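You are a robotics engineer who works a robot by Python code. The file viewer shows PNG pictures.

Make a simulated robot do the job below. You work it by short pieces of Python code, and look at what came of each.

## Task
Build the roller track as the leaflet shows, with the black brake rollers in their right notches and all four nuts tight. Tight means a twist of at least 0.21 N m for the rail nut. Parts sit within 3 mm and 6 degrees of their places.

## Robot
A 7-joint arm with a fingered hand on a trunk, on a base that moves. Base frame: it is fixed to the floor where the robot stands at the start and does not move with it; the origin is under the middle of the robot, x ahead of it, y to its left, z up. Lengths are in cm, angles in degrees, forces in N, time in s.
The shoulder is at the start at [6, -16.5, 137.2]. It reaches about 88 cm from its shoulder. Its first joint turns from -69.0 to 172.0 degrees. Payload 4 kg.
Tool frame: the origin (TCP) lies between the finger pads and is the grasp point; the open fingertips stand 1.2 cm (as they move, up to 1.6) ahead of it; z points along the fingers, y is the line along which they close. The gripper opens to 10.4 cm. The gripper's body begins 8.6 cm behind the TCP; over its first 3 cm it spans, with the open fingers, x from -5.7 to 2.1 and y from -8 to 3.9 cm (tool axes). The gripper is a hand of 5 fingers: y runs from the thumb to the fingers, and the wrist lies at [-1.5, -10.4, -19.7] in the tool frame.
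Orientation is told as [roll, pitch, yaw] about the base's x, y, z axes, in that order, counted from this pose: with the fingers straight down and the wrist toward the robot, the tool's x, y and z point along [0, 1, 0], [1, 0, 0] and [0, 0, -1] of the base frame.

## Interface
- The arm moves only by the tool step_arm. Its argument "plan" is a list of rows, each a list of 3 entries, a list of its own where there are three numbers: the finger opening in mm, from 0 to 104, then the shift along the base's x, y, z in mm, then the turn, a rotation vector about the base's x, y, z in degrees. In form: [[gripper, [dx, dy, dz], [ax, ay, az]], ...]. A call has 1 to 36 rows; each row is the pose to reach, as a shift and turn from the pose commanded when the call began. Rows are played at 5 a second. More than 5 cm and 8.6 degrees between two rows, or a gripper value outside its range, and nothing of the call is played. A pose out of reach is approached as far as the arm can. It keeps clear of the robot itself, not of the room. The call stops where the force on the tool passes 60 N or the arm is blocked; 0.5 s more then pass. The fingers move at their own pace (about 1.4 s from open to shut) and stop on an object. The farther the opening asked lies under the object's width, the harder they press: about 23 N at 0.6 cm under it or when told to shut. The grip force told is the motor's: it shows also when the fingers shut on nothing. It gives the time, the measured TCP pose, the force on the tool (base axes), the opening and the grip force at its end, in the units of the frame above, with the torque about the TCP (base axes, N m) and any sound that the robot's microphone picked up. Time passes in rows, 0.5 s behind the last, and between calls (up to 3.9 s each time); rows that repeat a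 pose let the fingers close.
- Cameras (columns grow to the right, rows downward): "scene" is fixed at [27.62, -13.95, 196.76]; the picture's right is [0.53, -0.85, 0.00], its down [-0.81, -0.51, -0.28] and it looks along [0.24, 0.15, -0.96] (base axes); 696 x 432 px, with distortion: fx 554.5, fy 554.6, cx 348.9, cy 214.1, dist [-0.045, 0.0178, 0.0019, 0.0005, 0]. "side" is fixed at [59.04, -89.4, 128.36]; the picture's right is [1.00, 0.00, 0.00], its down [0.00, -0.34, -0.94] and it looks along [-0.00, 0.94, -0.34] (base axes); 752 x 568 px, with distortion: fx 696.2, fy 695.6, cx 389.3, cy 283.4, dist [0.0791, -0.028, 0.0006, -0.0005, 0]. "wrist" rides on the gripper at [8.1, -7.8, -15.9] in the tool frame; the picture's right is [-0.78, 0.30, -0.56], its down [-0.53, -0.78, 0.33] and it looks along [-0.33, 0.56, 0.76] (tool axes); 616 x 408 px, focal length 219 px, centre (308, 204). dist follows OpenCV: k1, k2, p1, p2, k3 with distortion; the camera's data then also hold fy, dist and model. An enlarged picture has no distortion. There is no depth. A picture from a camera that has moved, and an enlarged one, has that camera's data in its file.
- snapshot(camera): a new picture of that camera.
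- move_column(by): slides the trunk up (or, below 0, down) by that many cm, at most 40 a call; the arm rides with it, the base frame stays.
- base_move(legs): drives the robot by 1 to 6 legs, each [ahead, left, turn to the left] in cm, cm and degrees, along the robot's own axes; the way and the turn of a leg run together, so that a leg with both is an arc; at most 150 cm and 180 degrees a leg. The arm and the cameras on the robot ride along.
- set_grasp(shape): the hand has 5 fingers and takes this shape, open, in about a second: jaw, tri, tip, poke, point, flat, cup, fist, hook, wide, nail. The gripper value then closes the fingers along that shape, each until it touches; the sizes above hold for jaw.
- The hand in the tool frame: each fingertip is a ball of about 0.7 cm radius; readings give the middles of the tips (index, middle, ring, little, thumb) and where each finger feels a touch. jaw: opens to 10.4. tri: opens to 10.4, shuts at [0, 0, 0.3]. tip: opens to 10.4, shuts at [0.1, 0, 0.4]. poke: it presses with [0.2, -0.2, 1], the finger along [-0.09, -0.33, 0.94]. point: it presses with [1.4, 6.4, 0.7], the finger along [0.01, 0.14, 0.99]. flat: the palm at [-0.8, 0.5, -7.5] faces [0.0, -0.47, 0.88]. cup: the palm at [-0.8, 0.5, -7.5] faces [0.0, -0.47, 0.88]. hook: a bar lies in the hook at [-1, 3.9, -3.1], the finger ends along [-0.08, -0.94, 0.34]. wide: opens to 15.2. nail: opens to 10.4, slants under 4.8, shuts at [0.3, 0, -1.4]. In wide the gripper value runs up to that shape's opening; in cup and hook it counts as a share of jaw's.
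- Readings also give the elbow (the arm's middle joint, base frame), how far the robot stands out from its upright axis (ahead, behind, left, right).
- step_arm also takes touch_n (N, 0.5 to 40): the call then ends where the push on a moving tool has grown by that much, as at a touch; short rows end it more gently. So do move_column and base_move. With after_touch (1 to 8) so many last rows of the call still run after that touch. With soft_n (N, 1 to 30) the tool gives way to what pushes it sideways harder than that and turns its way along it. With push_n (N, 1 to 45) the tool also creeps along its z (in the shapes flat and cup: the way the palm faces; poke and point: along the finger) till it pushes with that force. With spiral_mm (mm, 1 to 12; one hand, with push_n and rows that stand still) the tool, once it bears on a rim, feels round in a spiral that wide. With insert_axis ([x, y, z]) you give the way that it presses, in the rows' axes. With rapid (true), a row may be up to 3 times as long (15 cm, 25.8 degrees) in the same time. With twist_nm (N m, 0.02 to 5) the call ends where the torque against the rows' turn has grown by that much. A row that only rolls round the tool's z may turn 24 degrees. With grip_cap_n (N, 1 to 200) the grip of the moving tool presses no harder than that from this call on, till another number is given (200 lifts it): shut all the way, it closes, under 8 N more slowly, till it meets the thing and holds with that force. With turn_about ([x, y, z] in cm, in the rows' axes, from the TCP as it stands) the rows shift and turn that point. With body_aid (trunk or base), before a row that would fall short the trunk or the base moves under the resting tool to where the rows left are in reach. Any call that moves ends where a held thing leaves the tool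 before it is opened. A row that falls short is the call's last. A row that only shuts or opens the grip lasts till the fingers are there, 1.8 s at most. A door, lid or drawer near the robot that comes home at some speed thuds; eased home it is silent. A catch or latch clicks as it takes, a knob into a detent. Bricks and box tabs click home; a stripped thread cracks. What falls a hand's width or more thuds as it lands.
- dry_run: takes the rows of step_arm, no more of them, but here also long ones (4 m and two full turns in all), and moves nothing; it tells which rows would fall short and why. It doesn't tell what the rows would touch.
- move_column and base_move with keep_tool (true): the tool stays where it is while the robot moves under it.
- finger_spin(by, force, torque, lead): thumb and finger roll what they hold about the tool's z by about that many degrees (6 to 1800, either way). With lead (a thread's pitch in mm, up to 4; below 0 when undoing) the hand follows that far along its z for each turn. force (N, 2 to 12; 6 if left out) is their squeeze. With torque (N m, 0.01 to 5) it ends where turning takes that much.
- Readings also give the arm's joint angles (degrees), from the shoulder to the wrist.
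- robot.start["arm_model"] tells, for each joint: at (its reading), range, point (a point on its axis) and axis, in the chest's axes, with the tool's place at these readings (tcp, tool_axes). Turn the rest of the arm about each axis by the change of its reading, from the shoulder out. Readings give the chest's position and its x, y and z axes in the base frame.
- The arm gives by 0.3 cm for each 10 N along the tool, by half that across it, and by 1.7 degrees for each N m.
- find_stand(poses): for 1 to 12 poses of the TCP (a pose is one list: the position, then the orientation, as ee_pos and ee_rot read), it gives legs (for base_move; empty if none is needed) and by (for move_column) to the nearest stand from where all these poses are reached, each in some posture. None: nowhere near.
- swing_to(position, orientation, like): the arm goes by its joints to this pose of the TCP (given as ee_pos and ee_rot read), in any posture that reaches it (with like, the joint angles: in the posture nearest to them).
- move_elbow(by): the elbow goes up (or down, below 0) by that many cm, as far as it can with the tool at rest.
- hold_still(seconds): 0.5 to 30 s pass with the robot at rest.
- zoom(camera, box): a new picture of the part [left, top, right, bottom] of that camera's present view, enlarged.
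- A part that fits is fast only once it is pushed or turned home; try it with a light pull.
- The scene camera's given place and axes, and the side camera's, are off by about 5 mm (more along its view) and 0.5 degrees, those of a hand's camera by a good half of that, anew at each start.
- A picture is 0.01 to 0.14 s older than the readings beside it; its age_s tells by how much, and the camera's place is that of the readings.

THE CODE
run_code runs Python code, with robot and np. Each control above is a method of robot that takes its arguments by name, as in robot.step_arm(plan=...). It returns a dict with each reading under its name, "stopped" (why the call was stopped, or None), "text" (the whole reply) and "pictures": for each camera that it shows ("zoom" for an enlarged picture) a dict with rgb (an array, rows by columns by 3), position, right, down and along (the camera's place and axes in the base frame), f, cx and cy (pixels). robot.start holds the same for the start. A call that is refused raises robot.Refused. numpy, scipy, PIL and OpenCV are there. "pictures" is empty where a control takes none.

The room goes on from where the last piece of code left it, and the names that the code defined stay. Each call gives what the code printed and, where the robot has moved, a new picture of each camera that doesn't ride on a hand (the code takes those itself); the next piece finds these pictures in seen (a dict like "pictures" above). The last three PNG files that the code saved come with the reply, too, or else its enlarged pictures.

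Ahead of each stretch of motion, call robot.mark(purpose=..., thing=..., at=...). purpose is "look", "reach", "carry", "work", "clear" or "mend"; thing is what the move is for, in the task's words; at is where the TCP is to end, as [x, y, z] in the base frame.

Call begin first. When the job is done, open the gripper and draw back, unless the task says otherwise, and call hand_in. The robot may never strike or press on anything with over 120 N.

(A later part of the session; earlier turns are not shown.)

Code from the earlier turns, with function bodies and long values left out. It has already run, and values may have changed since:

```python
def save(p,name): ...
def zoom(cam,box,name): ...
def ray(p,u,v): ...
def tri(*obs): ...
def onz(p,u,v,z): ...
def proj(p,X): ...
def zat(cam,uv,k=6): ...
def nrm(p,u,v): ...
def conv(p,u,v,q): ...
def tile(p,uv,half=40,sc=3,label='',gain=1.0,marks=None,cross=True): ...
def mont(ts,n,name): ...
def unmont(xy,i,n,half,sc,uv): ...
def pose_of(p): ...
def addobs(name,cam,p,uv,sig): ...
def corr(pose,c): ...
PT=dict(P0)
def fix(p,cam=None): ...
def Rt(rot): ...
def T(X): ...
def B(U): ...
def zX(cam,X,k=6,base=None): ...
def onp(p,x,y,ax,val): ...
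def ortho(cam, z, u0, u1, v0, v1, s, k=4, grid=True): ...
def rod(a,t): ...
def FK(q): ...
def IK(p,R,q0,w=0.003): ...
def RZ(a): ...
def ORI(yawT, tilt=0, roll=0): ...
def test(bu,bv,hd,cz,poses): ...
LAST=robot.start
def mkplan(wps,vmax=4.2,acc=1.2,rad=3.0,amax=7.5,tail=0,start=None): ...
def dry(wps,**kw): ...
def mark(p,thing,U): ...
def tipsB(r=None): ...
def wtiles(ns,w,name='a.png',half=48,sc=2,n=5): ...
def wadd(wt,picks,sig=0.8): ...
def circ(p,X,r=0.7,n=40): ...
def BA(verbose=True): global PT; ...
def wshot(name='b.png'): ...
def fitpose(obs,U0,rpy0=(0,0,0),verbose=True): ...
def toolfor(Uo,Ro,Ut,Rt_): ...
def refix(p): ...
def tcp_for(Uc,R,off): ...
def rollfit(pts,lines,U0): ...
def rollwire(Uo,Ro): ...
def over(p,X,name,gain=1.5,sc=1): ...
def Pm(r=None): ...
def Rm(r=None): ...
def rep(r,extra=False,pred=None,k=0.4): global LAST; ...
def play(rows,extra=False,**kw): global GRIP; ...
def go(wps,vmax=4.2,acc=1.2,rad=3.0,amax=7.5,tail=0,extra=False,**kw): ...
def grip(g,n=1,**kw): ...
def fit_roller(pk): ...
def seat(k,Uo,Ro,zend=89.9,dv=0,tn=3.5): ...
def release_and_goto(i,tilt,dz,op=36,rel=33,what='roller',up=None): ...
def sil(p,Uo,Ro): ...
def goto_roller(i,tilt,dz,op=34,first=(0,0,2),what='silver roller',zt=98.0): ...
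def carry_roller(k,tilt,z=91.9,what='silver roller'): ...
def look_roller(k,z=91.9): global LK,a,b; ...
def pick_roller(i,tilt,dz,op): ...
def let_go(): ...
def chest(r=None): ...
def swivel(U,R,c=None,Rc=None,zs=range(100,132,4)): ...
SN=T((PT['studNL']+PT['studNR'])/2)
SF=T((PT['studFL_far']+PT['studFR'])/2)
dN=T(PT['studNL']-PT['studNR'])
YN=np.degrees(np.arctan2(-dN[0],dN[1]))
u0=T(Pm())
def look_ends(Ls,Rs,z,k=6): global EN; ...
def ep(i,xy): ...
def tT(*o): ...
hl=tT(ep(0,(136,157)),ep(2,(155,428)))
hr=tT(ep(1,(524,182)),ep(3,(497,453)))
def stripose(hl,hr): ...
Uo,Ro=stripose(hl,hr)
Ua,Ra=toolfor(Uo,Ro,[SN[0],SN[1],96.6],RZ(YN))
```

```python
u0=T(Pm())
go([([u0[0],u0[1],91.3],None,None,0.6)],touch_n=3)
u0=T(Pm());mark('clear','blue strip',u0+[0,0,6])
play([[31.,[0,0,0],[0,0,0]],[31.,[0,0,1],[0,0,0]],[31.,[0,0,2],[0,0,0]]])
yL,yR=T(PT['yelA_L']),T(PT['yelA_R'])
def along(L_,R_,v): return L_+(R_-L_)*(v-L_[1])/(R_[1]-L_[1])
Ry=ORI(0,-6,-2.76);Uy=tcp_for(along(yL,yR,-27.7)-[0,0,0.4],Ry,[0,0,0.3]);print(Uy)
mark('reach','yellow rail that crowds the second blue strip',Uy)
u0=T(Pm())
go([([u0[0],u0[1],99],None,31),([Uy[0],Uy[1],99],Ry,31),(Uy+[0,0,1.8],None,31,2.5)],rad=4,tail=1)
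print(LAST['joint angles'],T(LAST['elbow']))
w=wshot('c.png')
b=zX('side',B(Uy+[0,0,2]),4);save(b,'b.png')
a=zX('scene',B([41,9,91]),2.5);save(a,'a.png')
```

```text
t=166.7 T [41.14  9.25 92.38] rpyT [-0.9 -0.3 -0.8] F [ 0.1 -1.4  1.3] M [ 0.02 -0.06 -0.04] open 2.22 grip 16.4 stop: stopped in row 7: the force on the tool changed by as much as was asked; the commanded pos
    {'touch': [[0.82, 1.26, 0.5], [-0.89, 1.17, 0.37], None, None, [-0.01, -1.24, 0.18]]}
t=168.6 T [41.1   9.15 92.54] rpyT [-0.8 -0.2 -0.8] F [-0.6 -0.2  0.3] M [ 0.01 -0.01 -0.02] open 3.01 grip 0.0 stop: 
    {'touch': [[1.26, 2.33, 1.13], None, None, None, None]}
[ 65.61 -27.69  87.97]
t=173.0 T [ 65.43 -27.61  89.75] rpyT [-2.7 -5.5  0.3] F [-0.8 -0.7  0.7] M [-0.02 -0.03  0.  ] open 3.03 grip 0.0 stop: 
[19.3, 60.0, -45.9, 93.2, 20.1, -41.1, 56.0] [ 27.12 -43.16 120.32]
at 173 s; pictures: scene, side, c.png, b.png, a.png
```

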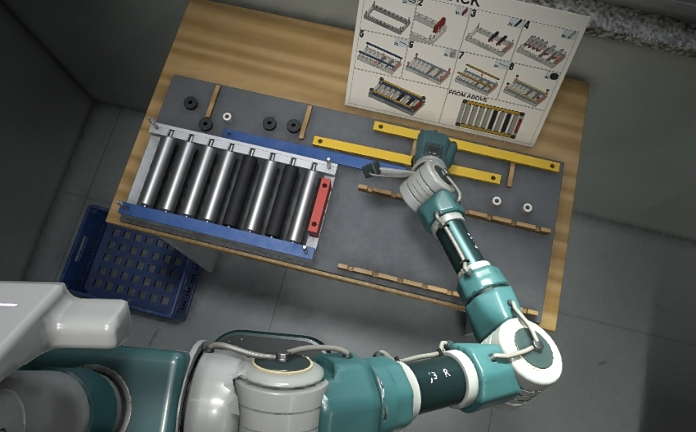

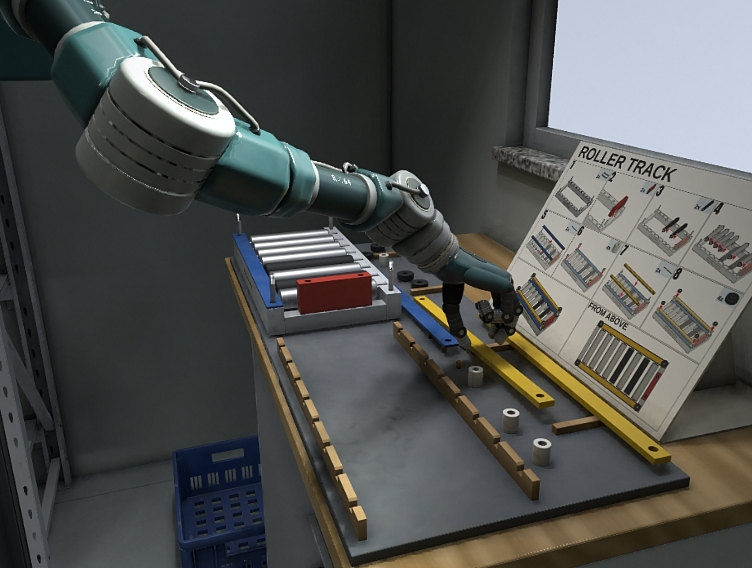

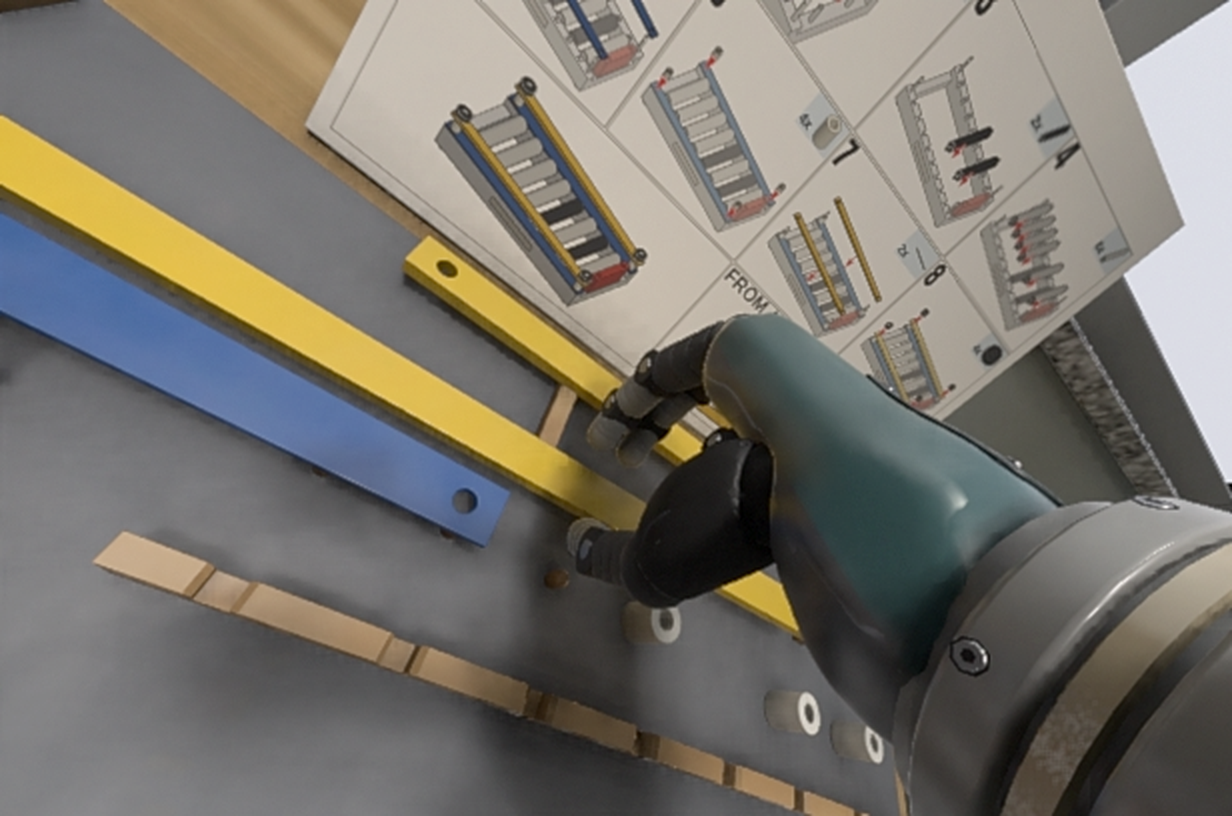

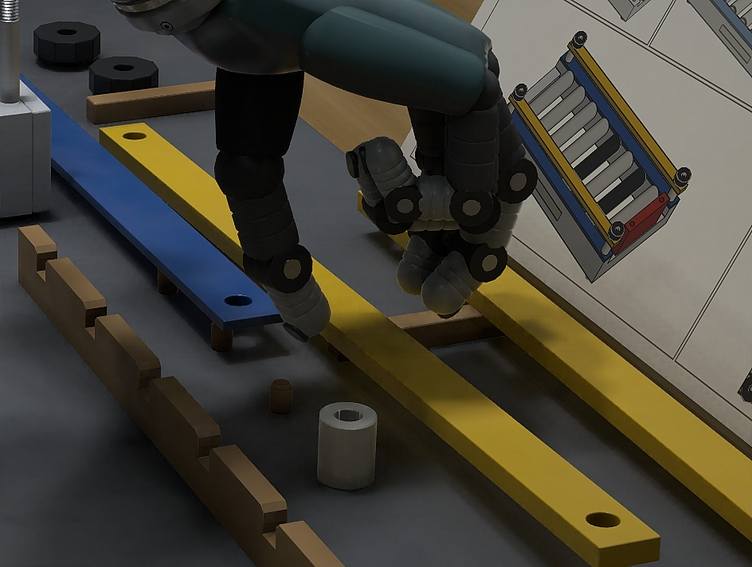

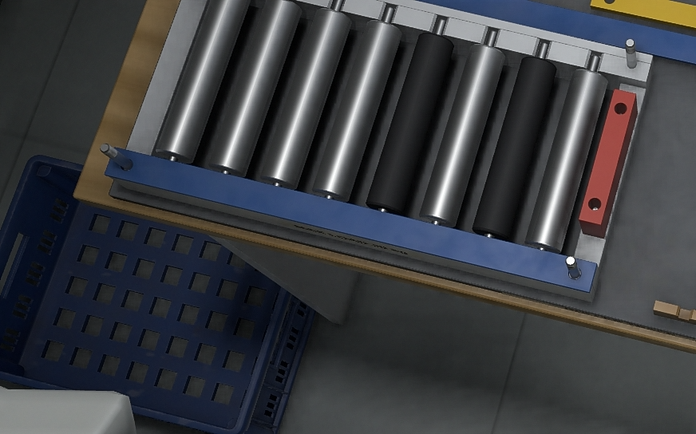

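```python
go([(Uy,Ry,30,0.6)],touch_n=4)
if not LAST['stopped']:
    grip(10,2,grip_cap_n=14)
    mark('work','slide the yellow rail aside to free the blue strip',Uy+[1.9,0,0])
    u0=T(Pm())
    go([(u0+[0.3,0,0.15],None,None,0.5),(u0+[1.95,0,0.1],None,None,0.5)],rad=0.2,touch_n=6)
a=zX('scene',B([65,-12,87]),3);save(a,'a.png')
b=zX('side',B([66,-20,88]),3.5);save(b,'b.png')
```

```text
t=174.2 T [ 65.59 -27.73  88.02] rpyT [-2.3 -5.9  0.3] F [-1.2 -0.7  0.5] M [0.05 0.   0.02] open 2.98 grip 0.1 stop: 
t=175.7 T [ 65.57 -27.71  88.01] rpyT [-2.3 -5.9  0.2] F [-0.  -0.  -0.2] M [0.01 0.02 0.  ] open 1.57 grip 14.2 stop: 
    {'touch': [[0.88, 0.94, 0.47], [-0.93, 0.96, 0.28], None, None, [0.02, -0.99, 0.26]]}
t=177.3 T [ 67.48 -27.67  88.02] rpyT [-2.3 -5.8  0.3] F [ 0.3  0.1 -0.8] M [ 0.01 -0.    0.01] open 1.56 grip 14.3 stop: 
    {'touch': [[0.99, 0.95, 0.41], [-0.94, 1.03, 0.36], None, None, [0.01, -1.1, 0.29]]}
at 177 s; pictures: scene, side, a.png, b.png
```

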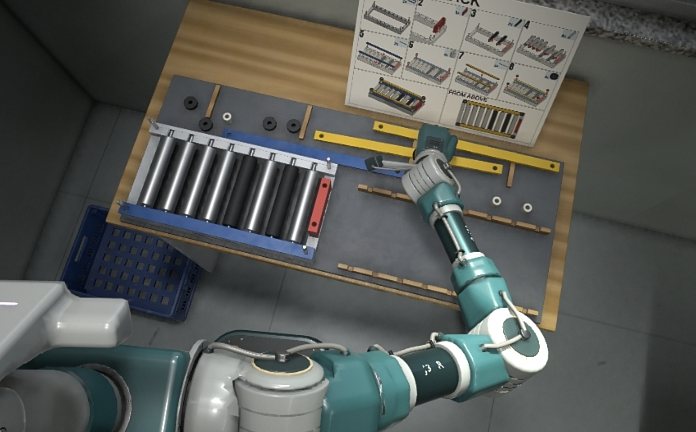

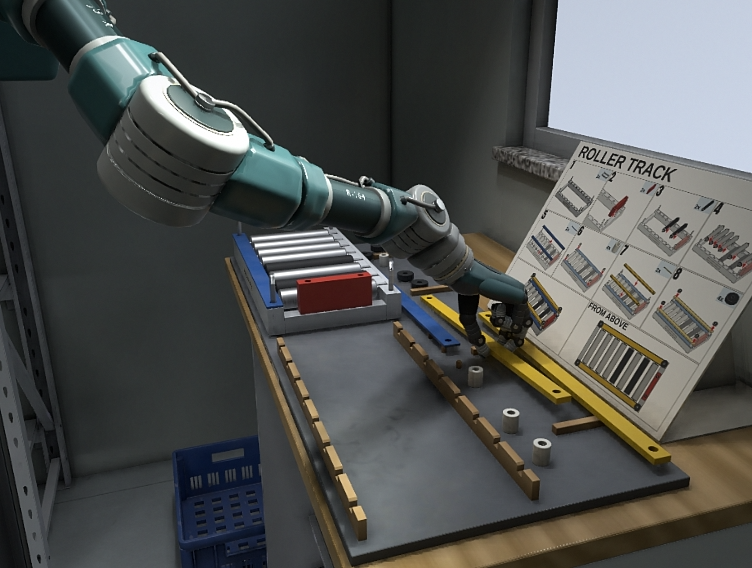

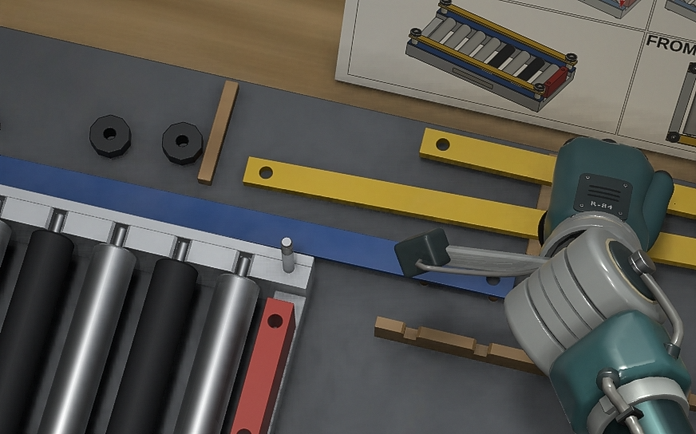

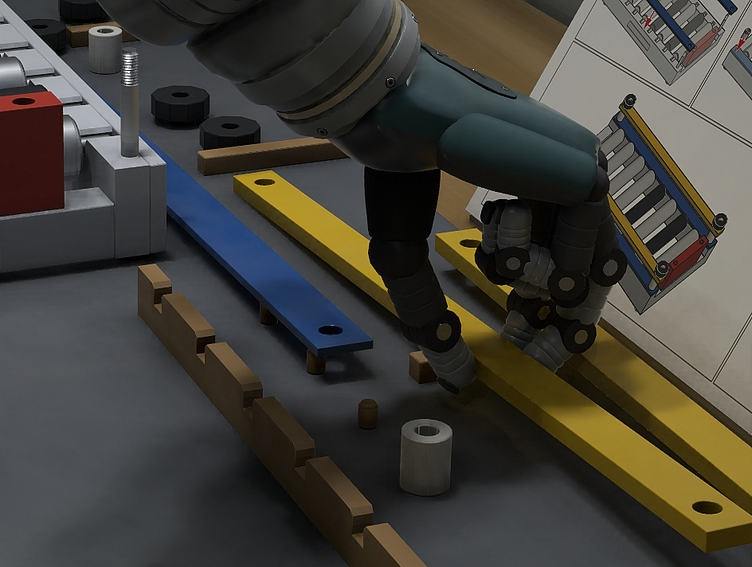

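```python
hl=tT((a,265,173),(b,264,182));print(onp(b,707,508,1,-42.4))
u0=T(Pm())
go([(u0+[0.1,0,0],RZ(-2.6)@Rm(),None,0.3)],touch_n=6)
a=zX('scene',B([65,-12,87]),3);save(a,'a.png')
b=zX('side',B([66,-20,88]),3.5);save(b,'b.png')
```

```text
[66.9  -5.41 86.99] [0.02, 0.02]
[ 67.79 -42.4   88.89]
t=178.5 T [ 67.58 -27.56  87.98] rpyT [-2.5 -5.8 -2. ] F [-0.5 -0.8  0.5] M [-0.01  0.06  0.01] open 1.56 grip 14.0 stop: 
    {'touch': [[0.85, 0.88, 0.33], [-0.92, 0.98, 0.3], None, None, [0.01, -1.17, 0.32]]}
at 179 s; pictures: scene, side, a.png, b.png
```

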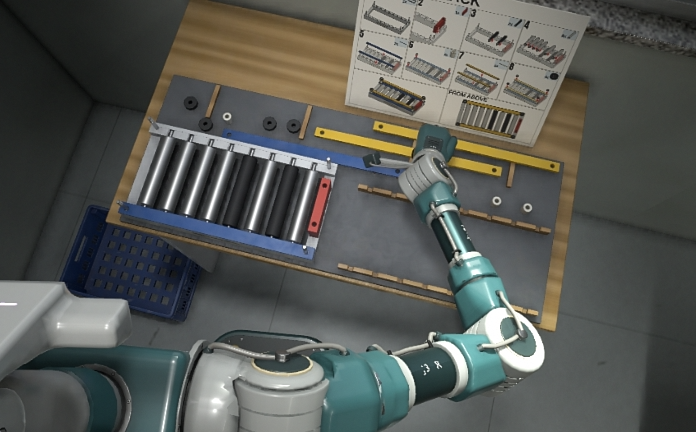

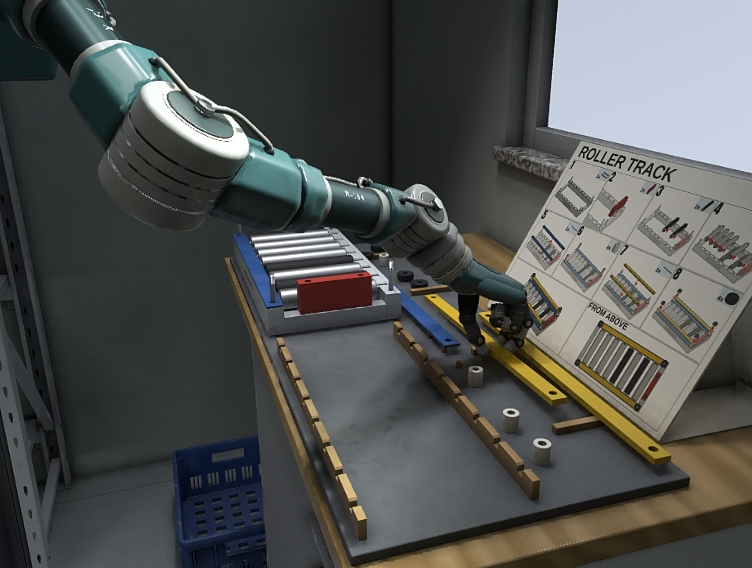

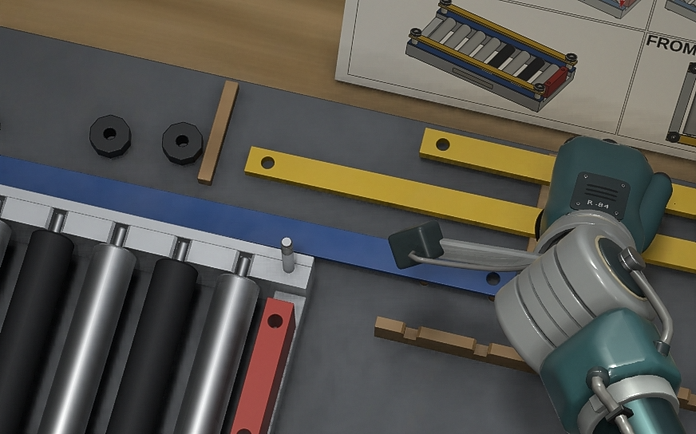

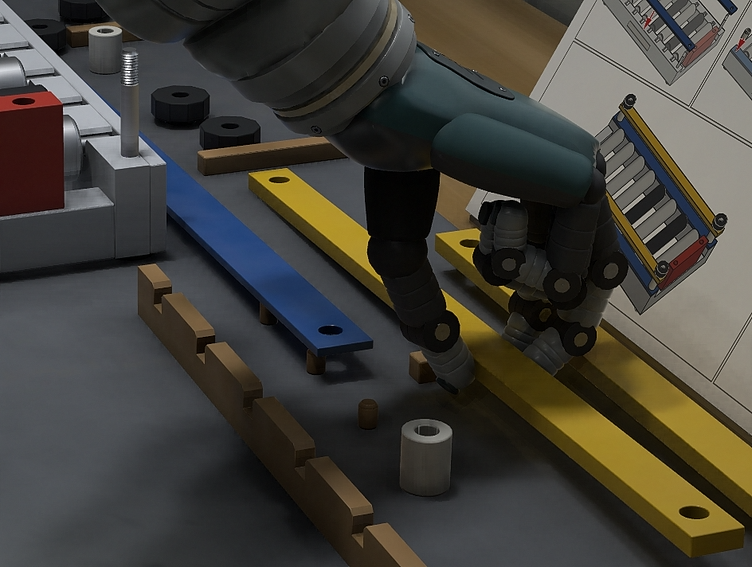

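```python
u0=T(Pm());mark('clear','yellow rail',u0+[0,0,4])
grip(26)
bR=T(PT['blueB_R']);bL=np.array([62.6,14.03,86.73])
Rb=ORI(0.2,0,-1.5);Ub=tcp_for(along(bL,bR,-12.3)-[0,0,0.2],Rb,[0,0,0.3]);print(Ub)
mark('reach','second blue strip',Ub)
go([(u0+[0,0,3.5],None,26,1.5),([Ub[0],Ub[1]-2,91.5],Rb,32,2.5),(Ub+[0,0,1.7],None,32,1.2)],rad=2,tail=1)
w=wshot('c.png')
a=zX('scene',B([64,-10,88]),4);save(a,'a.png')
b=zX('side',B([62,-12,91]),5);save(b,'b.png')
```

```text
t=180.0 T [ 67.57 -27.59  88.02] rpyT [-2.4 -5.9 -2.6] F [-0.1 -0.1 -0.2] M [-0.01  0.   -0.03] open 2.56 grip 0.0 stop: 
    {'touch': [None, [-0.82, 3.1, 0.36], None, None, None]}
[ 62.65 -12.29  87.51]
t=182.7 T [ 62.59 -12.3   89.43] rpyT [-1.7 -0.2  0.1] F [-0.7 -0.4 -0.6] M [-0.    0.05  0.  ] open 3.09 grip 0.1 stop:
at 183 s; pictures: scene, side, c.png, a.png, b.png
```

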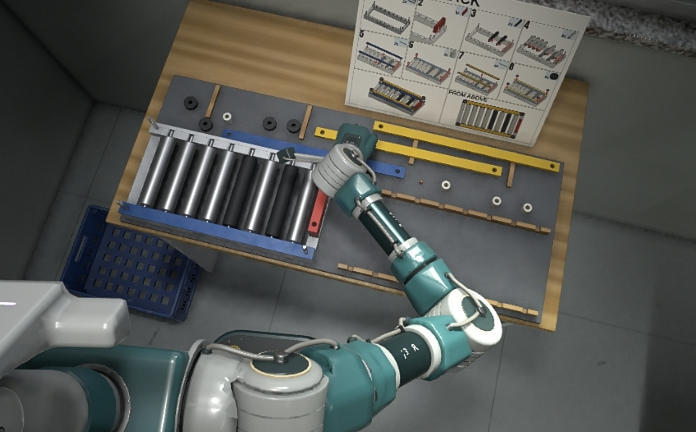

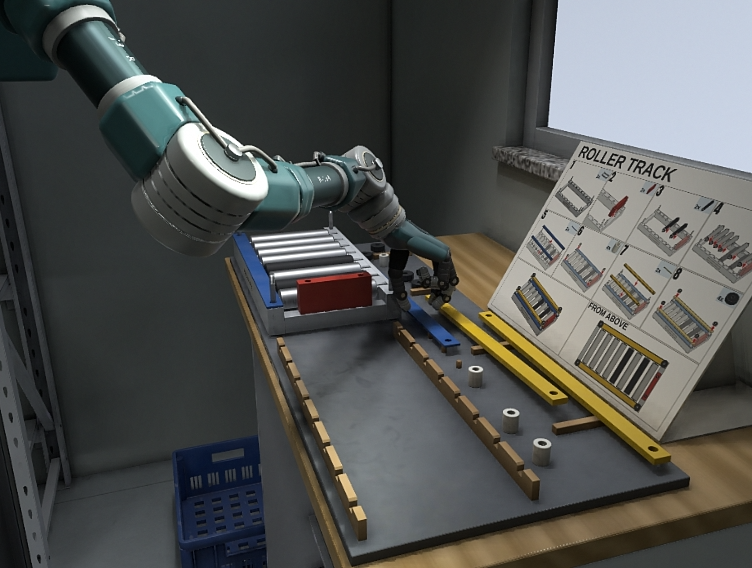

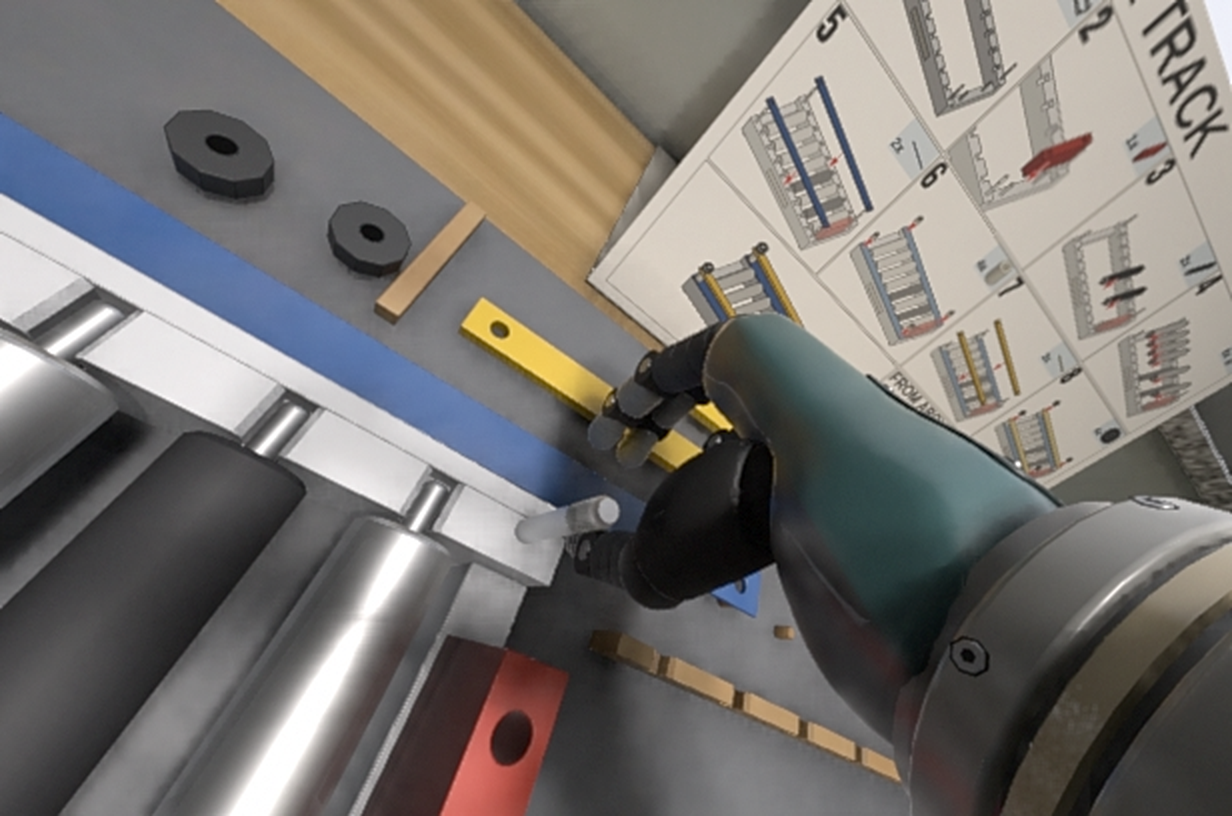

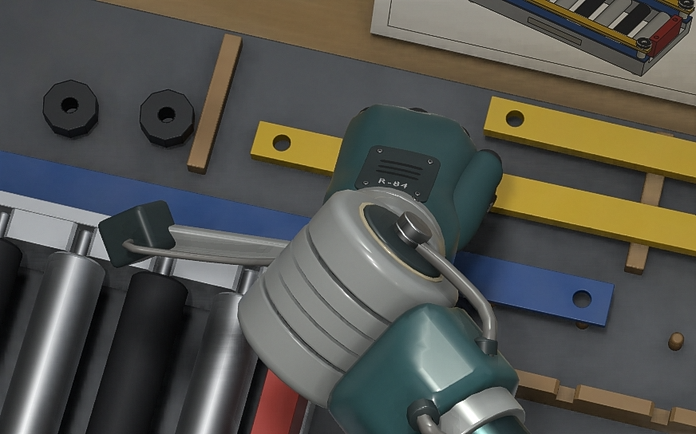

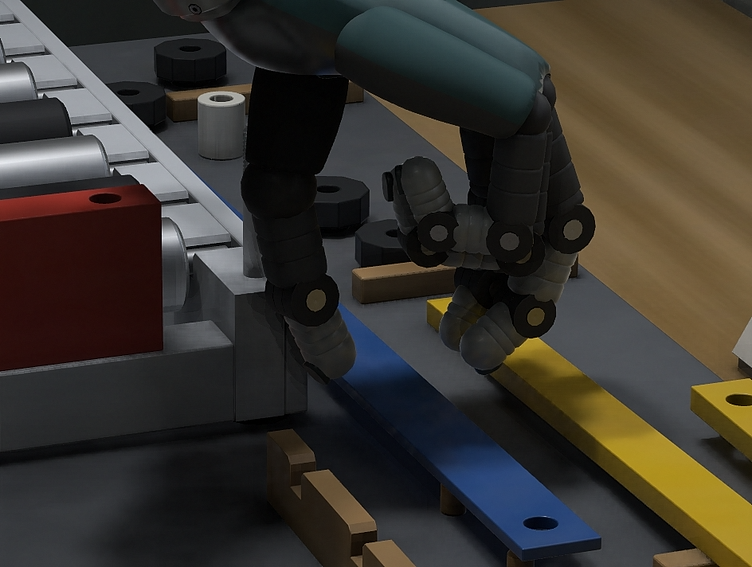

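```python
go([(Ub,Rb,32,0.6)],touch_n=4)
if T(Pm())[2]<Ub[2]+0.2:
    grip(10,2,grip_cap_n=24);print(LAST['fingertips'])
    mark('carry','second blue strip',[SF[0],SF[1]-7.85,92])
    u0=T(Pm())
    go([(u0+[0.25,0,3.0],ORI(0.2,0,0),None,0.7)],tail=2);print(LAST['fingertips'])
w=wshot('c.png')
a=zX('scene',B([64,-4,88]),2.5);save(a,'a.png')
b=zX('side',B([62,-8,91]),4);save(b,'b.png')
```

```text
t=184.2 T [ 62.74 -12.25  87.43] rpyT [-1.7 -0.3  0.1] F [-0.  -0.4  0.7] M [-0.01 -0.07 -0.04] open 3.09 grip 0.1 stop: 
    {'touch': [None, [-0.8, 3.97, 0.11], None, None, None]}
t=185.7 T [ 62.78 -12.38  87.5 ] rpyT [-1.7 -0.3  0.1] F [ 0.  -0.2  0.2] M [-0.01 -0.01  0.  ] open 1.69 grip 23.0 stop: 
    {'touch': [[0.98, 1.07, 0.39], [-0.95, 1.13, 0.37], None, None, [-0.02, -1.25, 0.39]]}
[[1.05, 1.58, 0.35], [-0.91, 1.56, 0.42], [-2.37, -0.74, -6.31], [-3.65, -0.87, -6.84], [0.04, -1.78, 0.34]]
t=187.6 T [ 62.91 -12.18  90.5 ] rpyT [0.  0.3 0. ] F [ 0.2  0.2 -0.8] M [-0.03 -0.01 -0.08] open 0.55 grip 0.1 stop: 
    {'touch': [[0.93, 1.79, -2.68], None, [-2.76, 2.04, -3.01], None, None]}
[[0.82, 0.8, 0.33], [-0.88, 0.38, 0.06], [-2.53, -0.47, -6.63], [-3.72, -0.49, -7.12], [0.25, -0.16, -0.03]]
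at 189 s; pictures: scene, side, c.png, a.png, b.png
```

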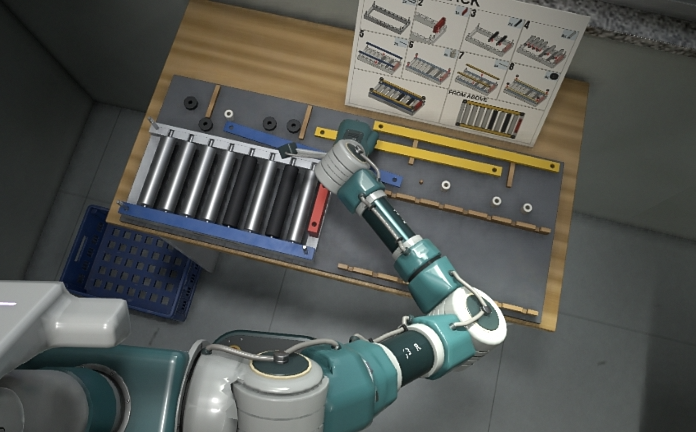

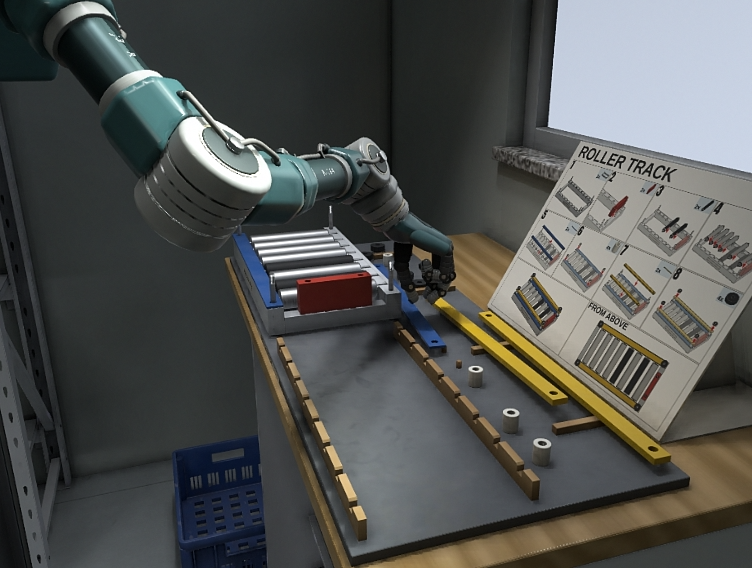

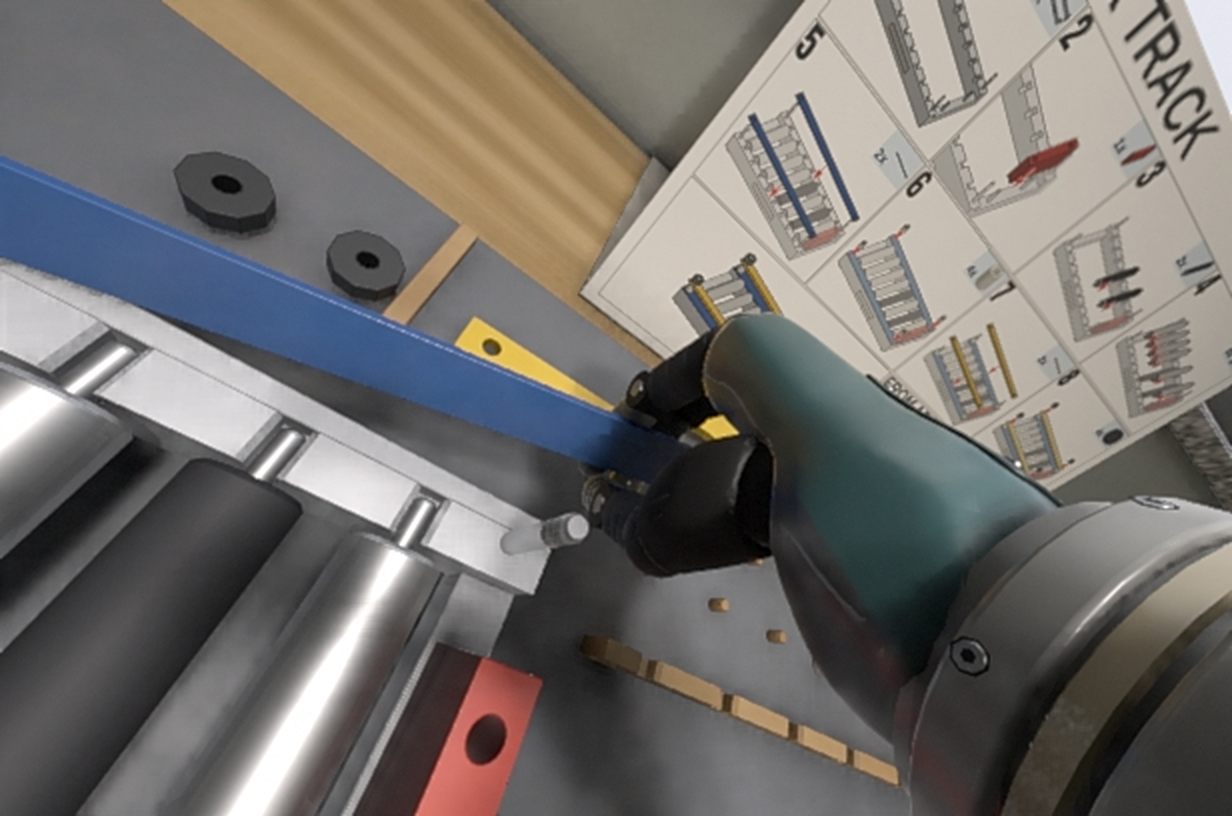

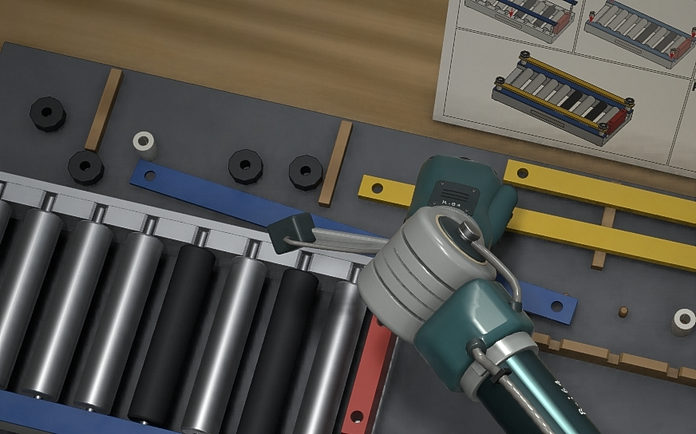

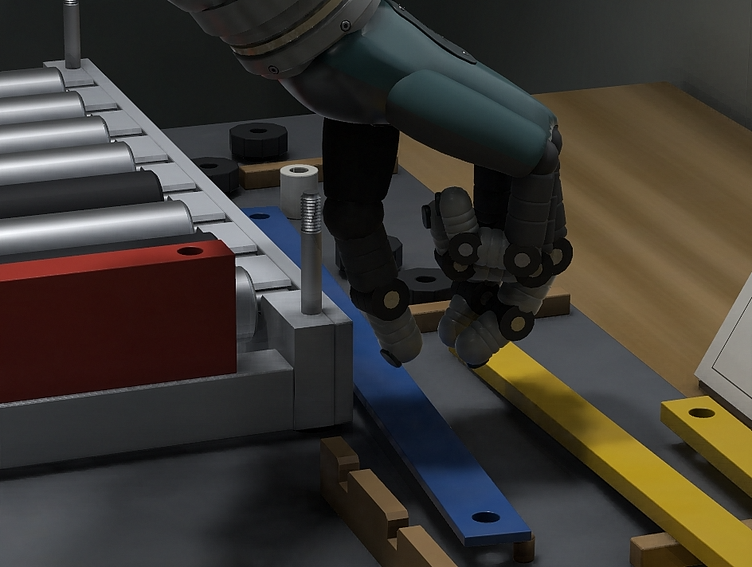

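```python
def look_pts(Us,name='a.png',half=50,sc=2.5,cams=('scene','side'),w=None,gain=1.4):
    global EN,ENP
    EN=[];ENP=(len(Us),half,sc)
    for cam in cams:
        for U in Us:
            X=B(U);p=zX(cam,X,6 if cam!='wrist' else 3,base=w if cam=='wrist' else None);EN.append((p,proj(p,X)))
    mont([tile(p,uv,half,sc,p['cam'],gain) for p,uv in EN],len(Us),name)
def ep(i,xy): return (EN[i][0],*unmont(xy,i,ENP[0],ENP[1],ENP[2],EN[i][1]))
h1_=tT((a,150,175),(b,259,216));h2_=tT((a,557,306),(b,486,517));s1_=tT((a,143,140),(b,299,170));y1_=tT((a,377,188),(b,701-0,413)) if False else onp(a,377,188,2,87.0)
look_pts([h1_,h2_,s1_,y1_,[67.3,-42.4,88.8]])
ortho('scene',87.3,54,77,-38,22,22).save('b.png')
print(robot.hold_still.__doc__ if False else '',LAST['text'][-300:])
```

```text
[64.39 14.06 86.59] [0.04, 0.04]
[ 60.74 -22.76  87.69] [0.01, 0.01]
[66.7  15.04 88.32] [0.03, 0.03]
 nts allow a turn about the tool's z of: [90.0, -200.0]
trunk travel left (down, up): [-86.4, 4.6]
robot x, y, heading: [6.81, 1.96, 27.6]
stands out: [58.0, 24.0, 24.0, 47.8]
chest position: [7.44, 1.73, 136.95]
chest axes: [[0.8863, 0.463, -0.0021], [-0.463, 0.8863, 0.0028], [0.0032, -0.0015, 1.0]]
at 189 s; pictures: a.png, b.png
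```

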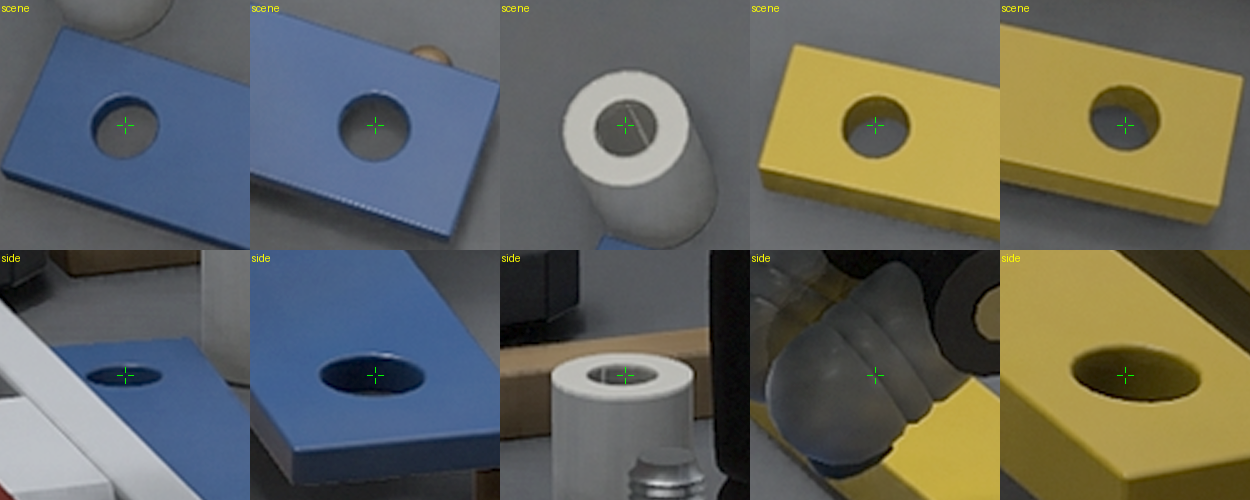

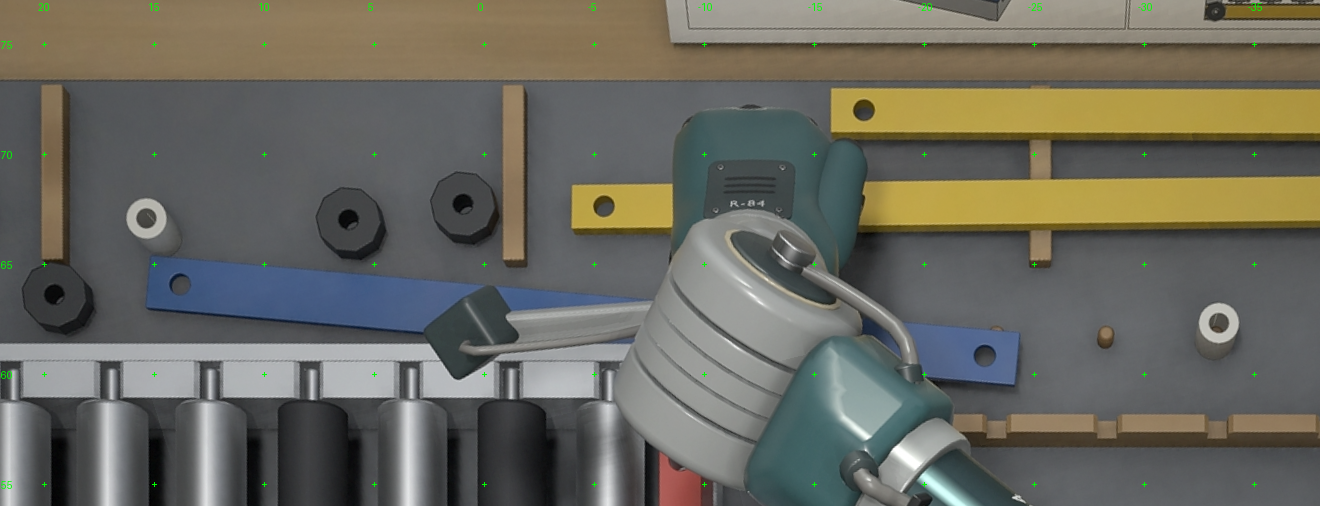

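```python
bL=np.array([64.39,14.06,86.68]);bR=np.array([60.74,-22.76,87.69])
Rb=ORI(-5.66,0,-1.6);Ub=tcp_for(along(bL,bR,-12.7)-[0,0,0.2],Rb,[0,0,0.33]);print(Ub)
mark('mend','second blue strip: slide its middle clear of the frame',Ub)
go([(T(Pm())+[0,-0.5,0],None,20,0.2),(Ub+[0,0,2.0],Rb,33,0.5),(Ub,None,33,0.6)],rad=0.5,touch_n=4)
if T(Pm())[2]<Ub[2]+0.2:
    grip(14,2,grip_cap_n=9);print(LAST['fingertips'])
w=wshot('c.png')
b=zX('side',B([62,-12,90]),5);save(b,'b.png')
```

```text
[ 61.74 -12.69  87.54]
t=191.7 T [ 61.73 -12.72  87.68] rpyT [-1.8  0.1 -5.5] F [-0.2  0.1 -0.4] M [ 0.    0.   -0.03] open 3.09 grip 0.1 stop: 
t=193.2 T [ 61.71 -12.84  87.63] rpyT [-1.8  0.  -5.6] F [0.1 0.1 0.1] M [0.01 0.01 0.04] open 1.94 grip 9.2 stop: 
    {'touch': [[0.85, 1.22, 0.39], [-0.86, 1.12, 0.45], None, None, [0.02, -1.26, 0.27]]}
[[0.88, 1.68, 0.41], [-0.93, 1.61, 0.45], [-2.5, -0.77, -6.18], [-3.63, -0.8, -6.72], [-0.04, -1.84, 0.34]]
at 193 s; pictures: scene, side, c.png, b.png
```

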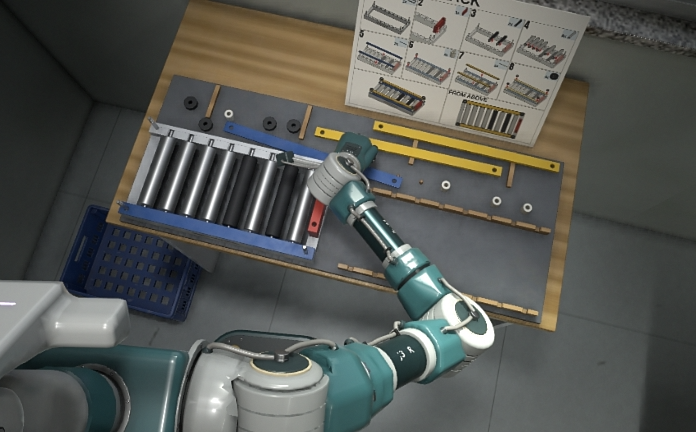

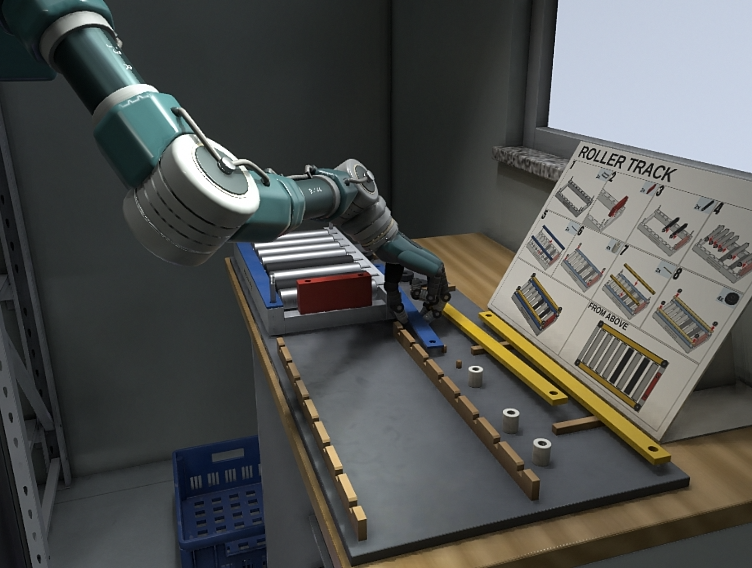

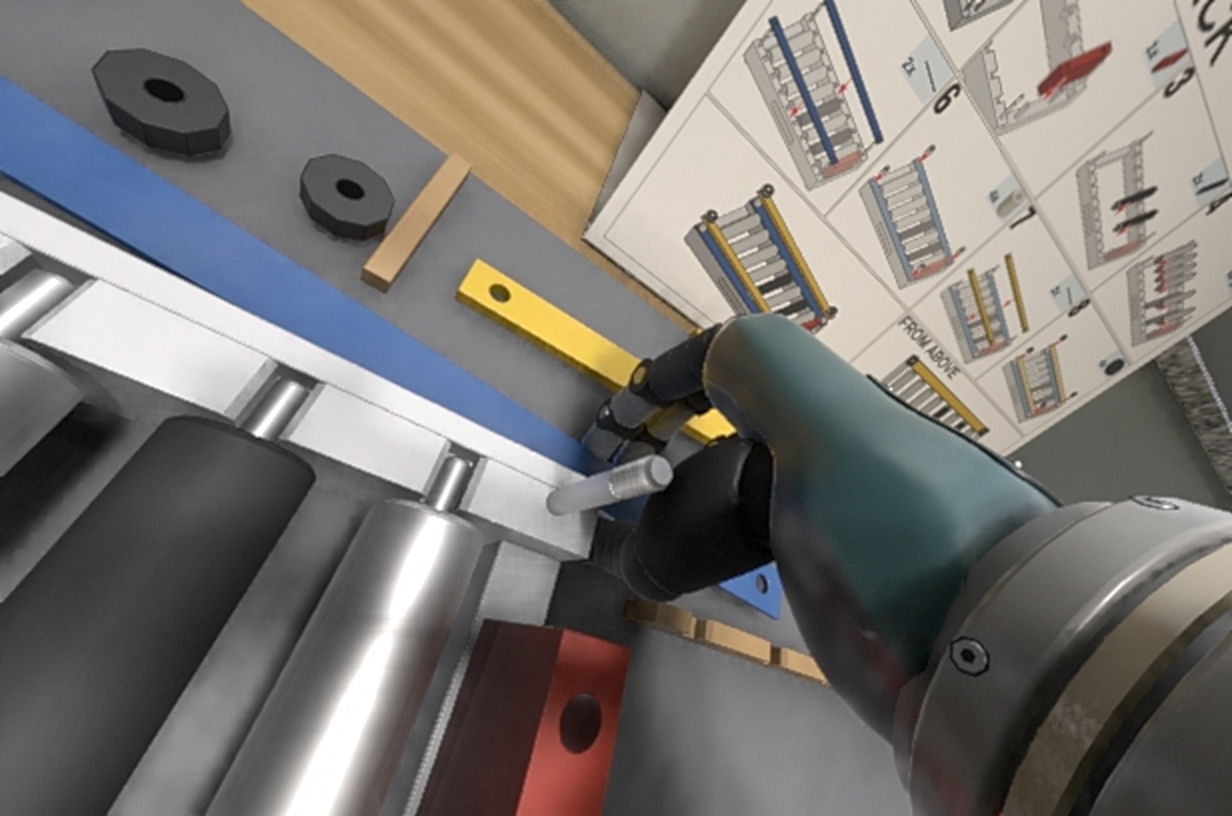

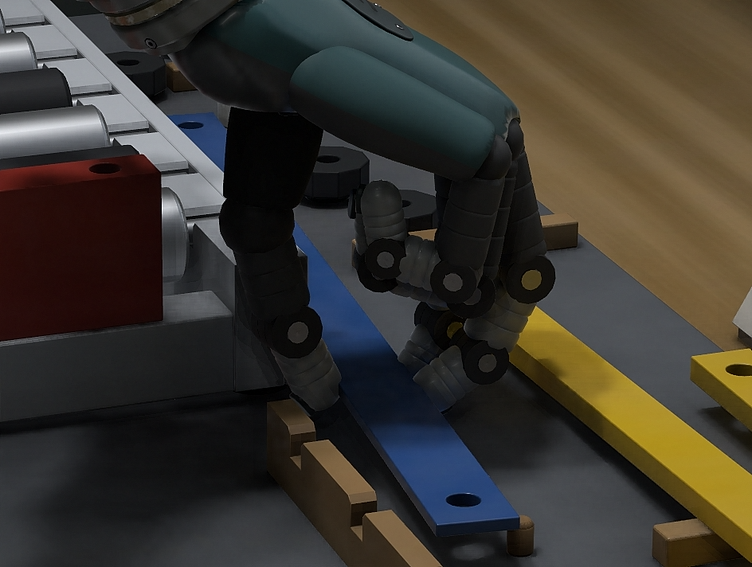

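```python
u0=T(Pm())
go([(u0+[0.05,-0.5,0.28],ORI(-5.3,0,-2.2),None,0.4),([62.3,u0[1]-7.2,u0[2]+0.33],ORI(-1.0,0,-2.3),None,0.6)],rad=0.3,touch_n=4)
print(LAST['fingertips'])
w=wshot('c.png')
a=zX('scene',B([63,-12,87]),2.5);save(a,'a.png')
b=zX('side',B([62,-20,90]),4);save(b,'b.png')
```

```text
t=196.8 T [ 62.27 -19.85  87.96] rpyT [-2.1  0.2 -1. ] F [ 0.2 -0.4 -0.8] M [ 0.01 -0.04  0.  ] open 1.94 grip 9.1 stop: 
    {'touch': [[0.99, 1.15, 0.44], [-0.82, 1.16, 0.38], None, None, [-0.04, -1.36, 0.34]]}
[[0.88, 1.68, 0.41], [-0.93, 1.61, 0.45], [-2.51, -0.4, -6.62], [-3.62, -0.63, -7.11], [-0.04, -1.84, 0.34]]
at 197 s; pictures: scene, side, c.png, a.png, b.png
```

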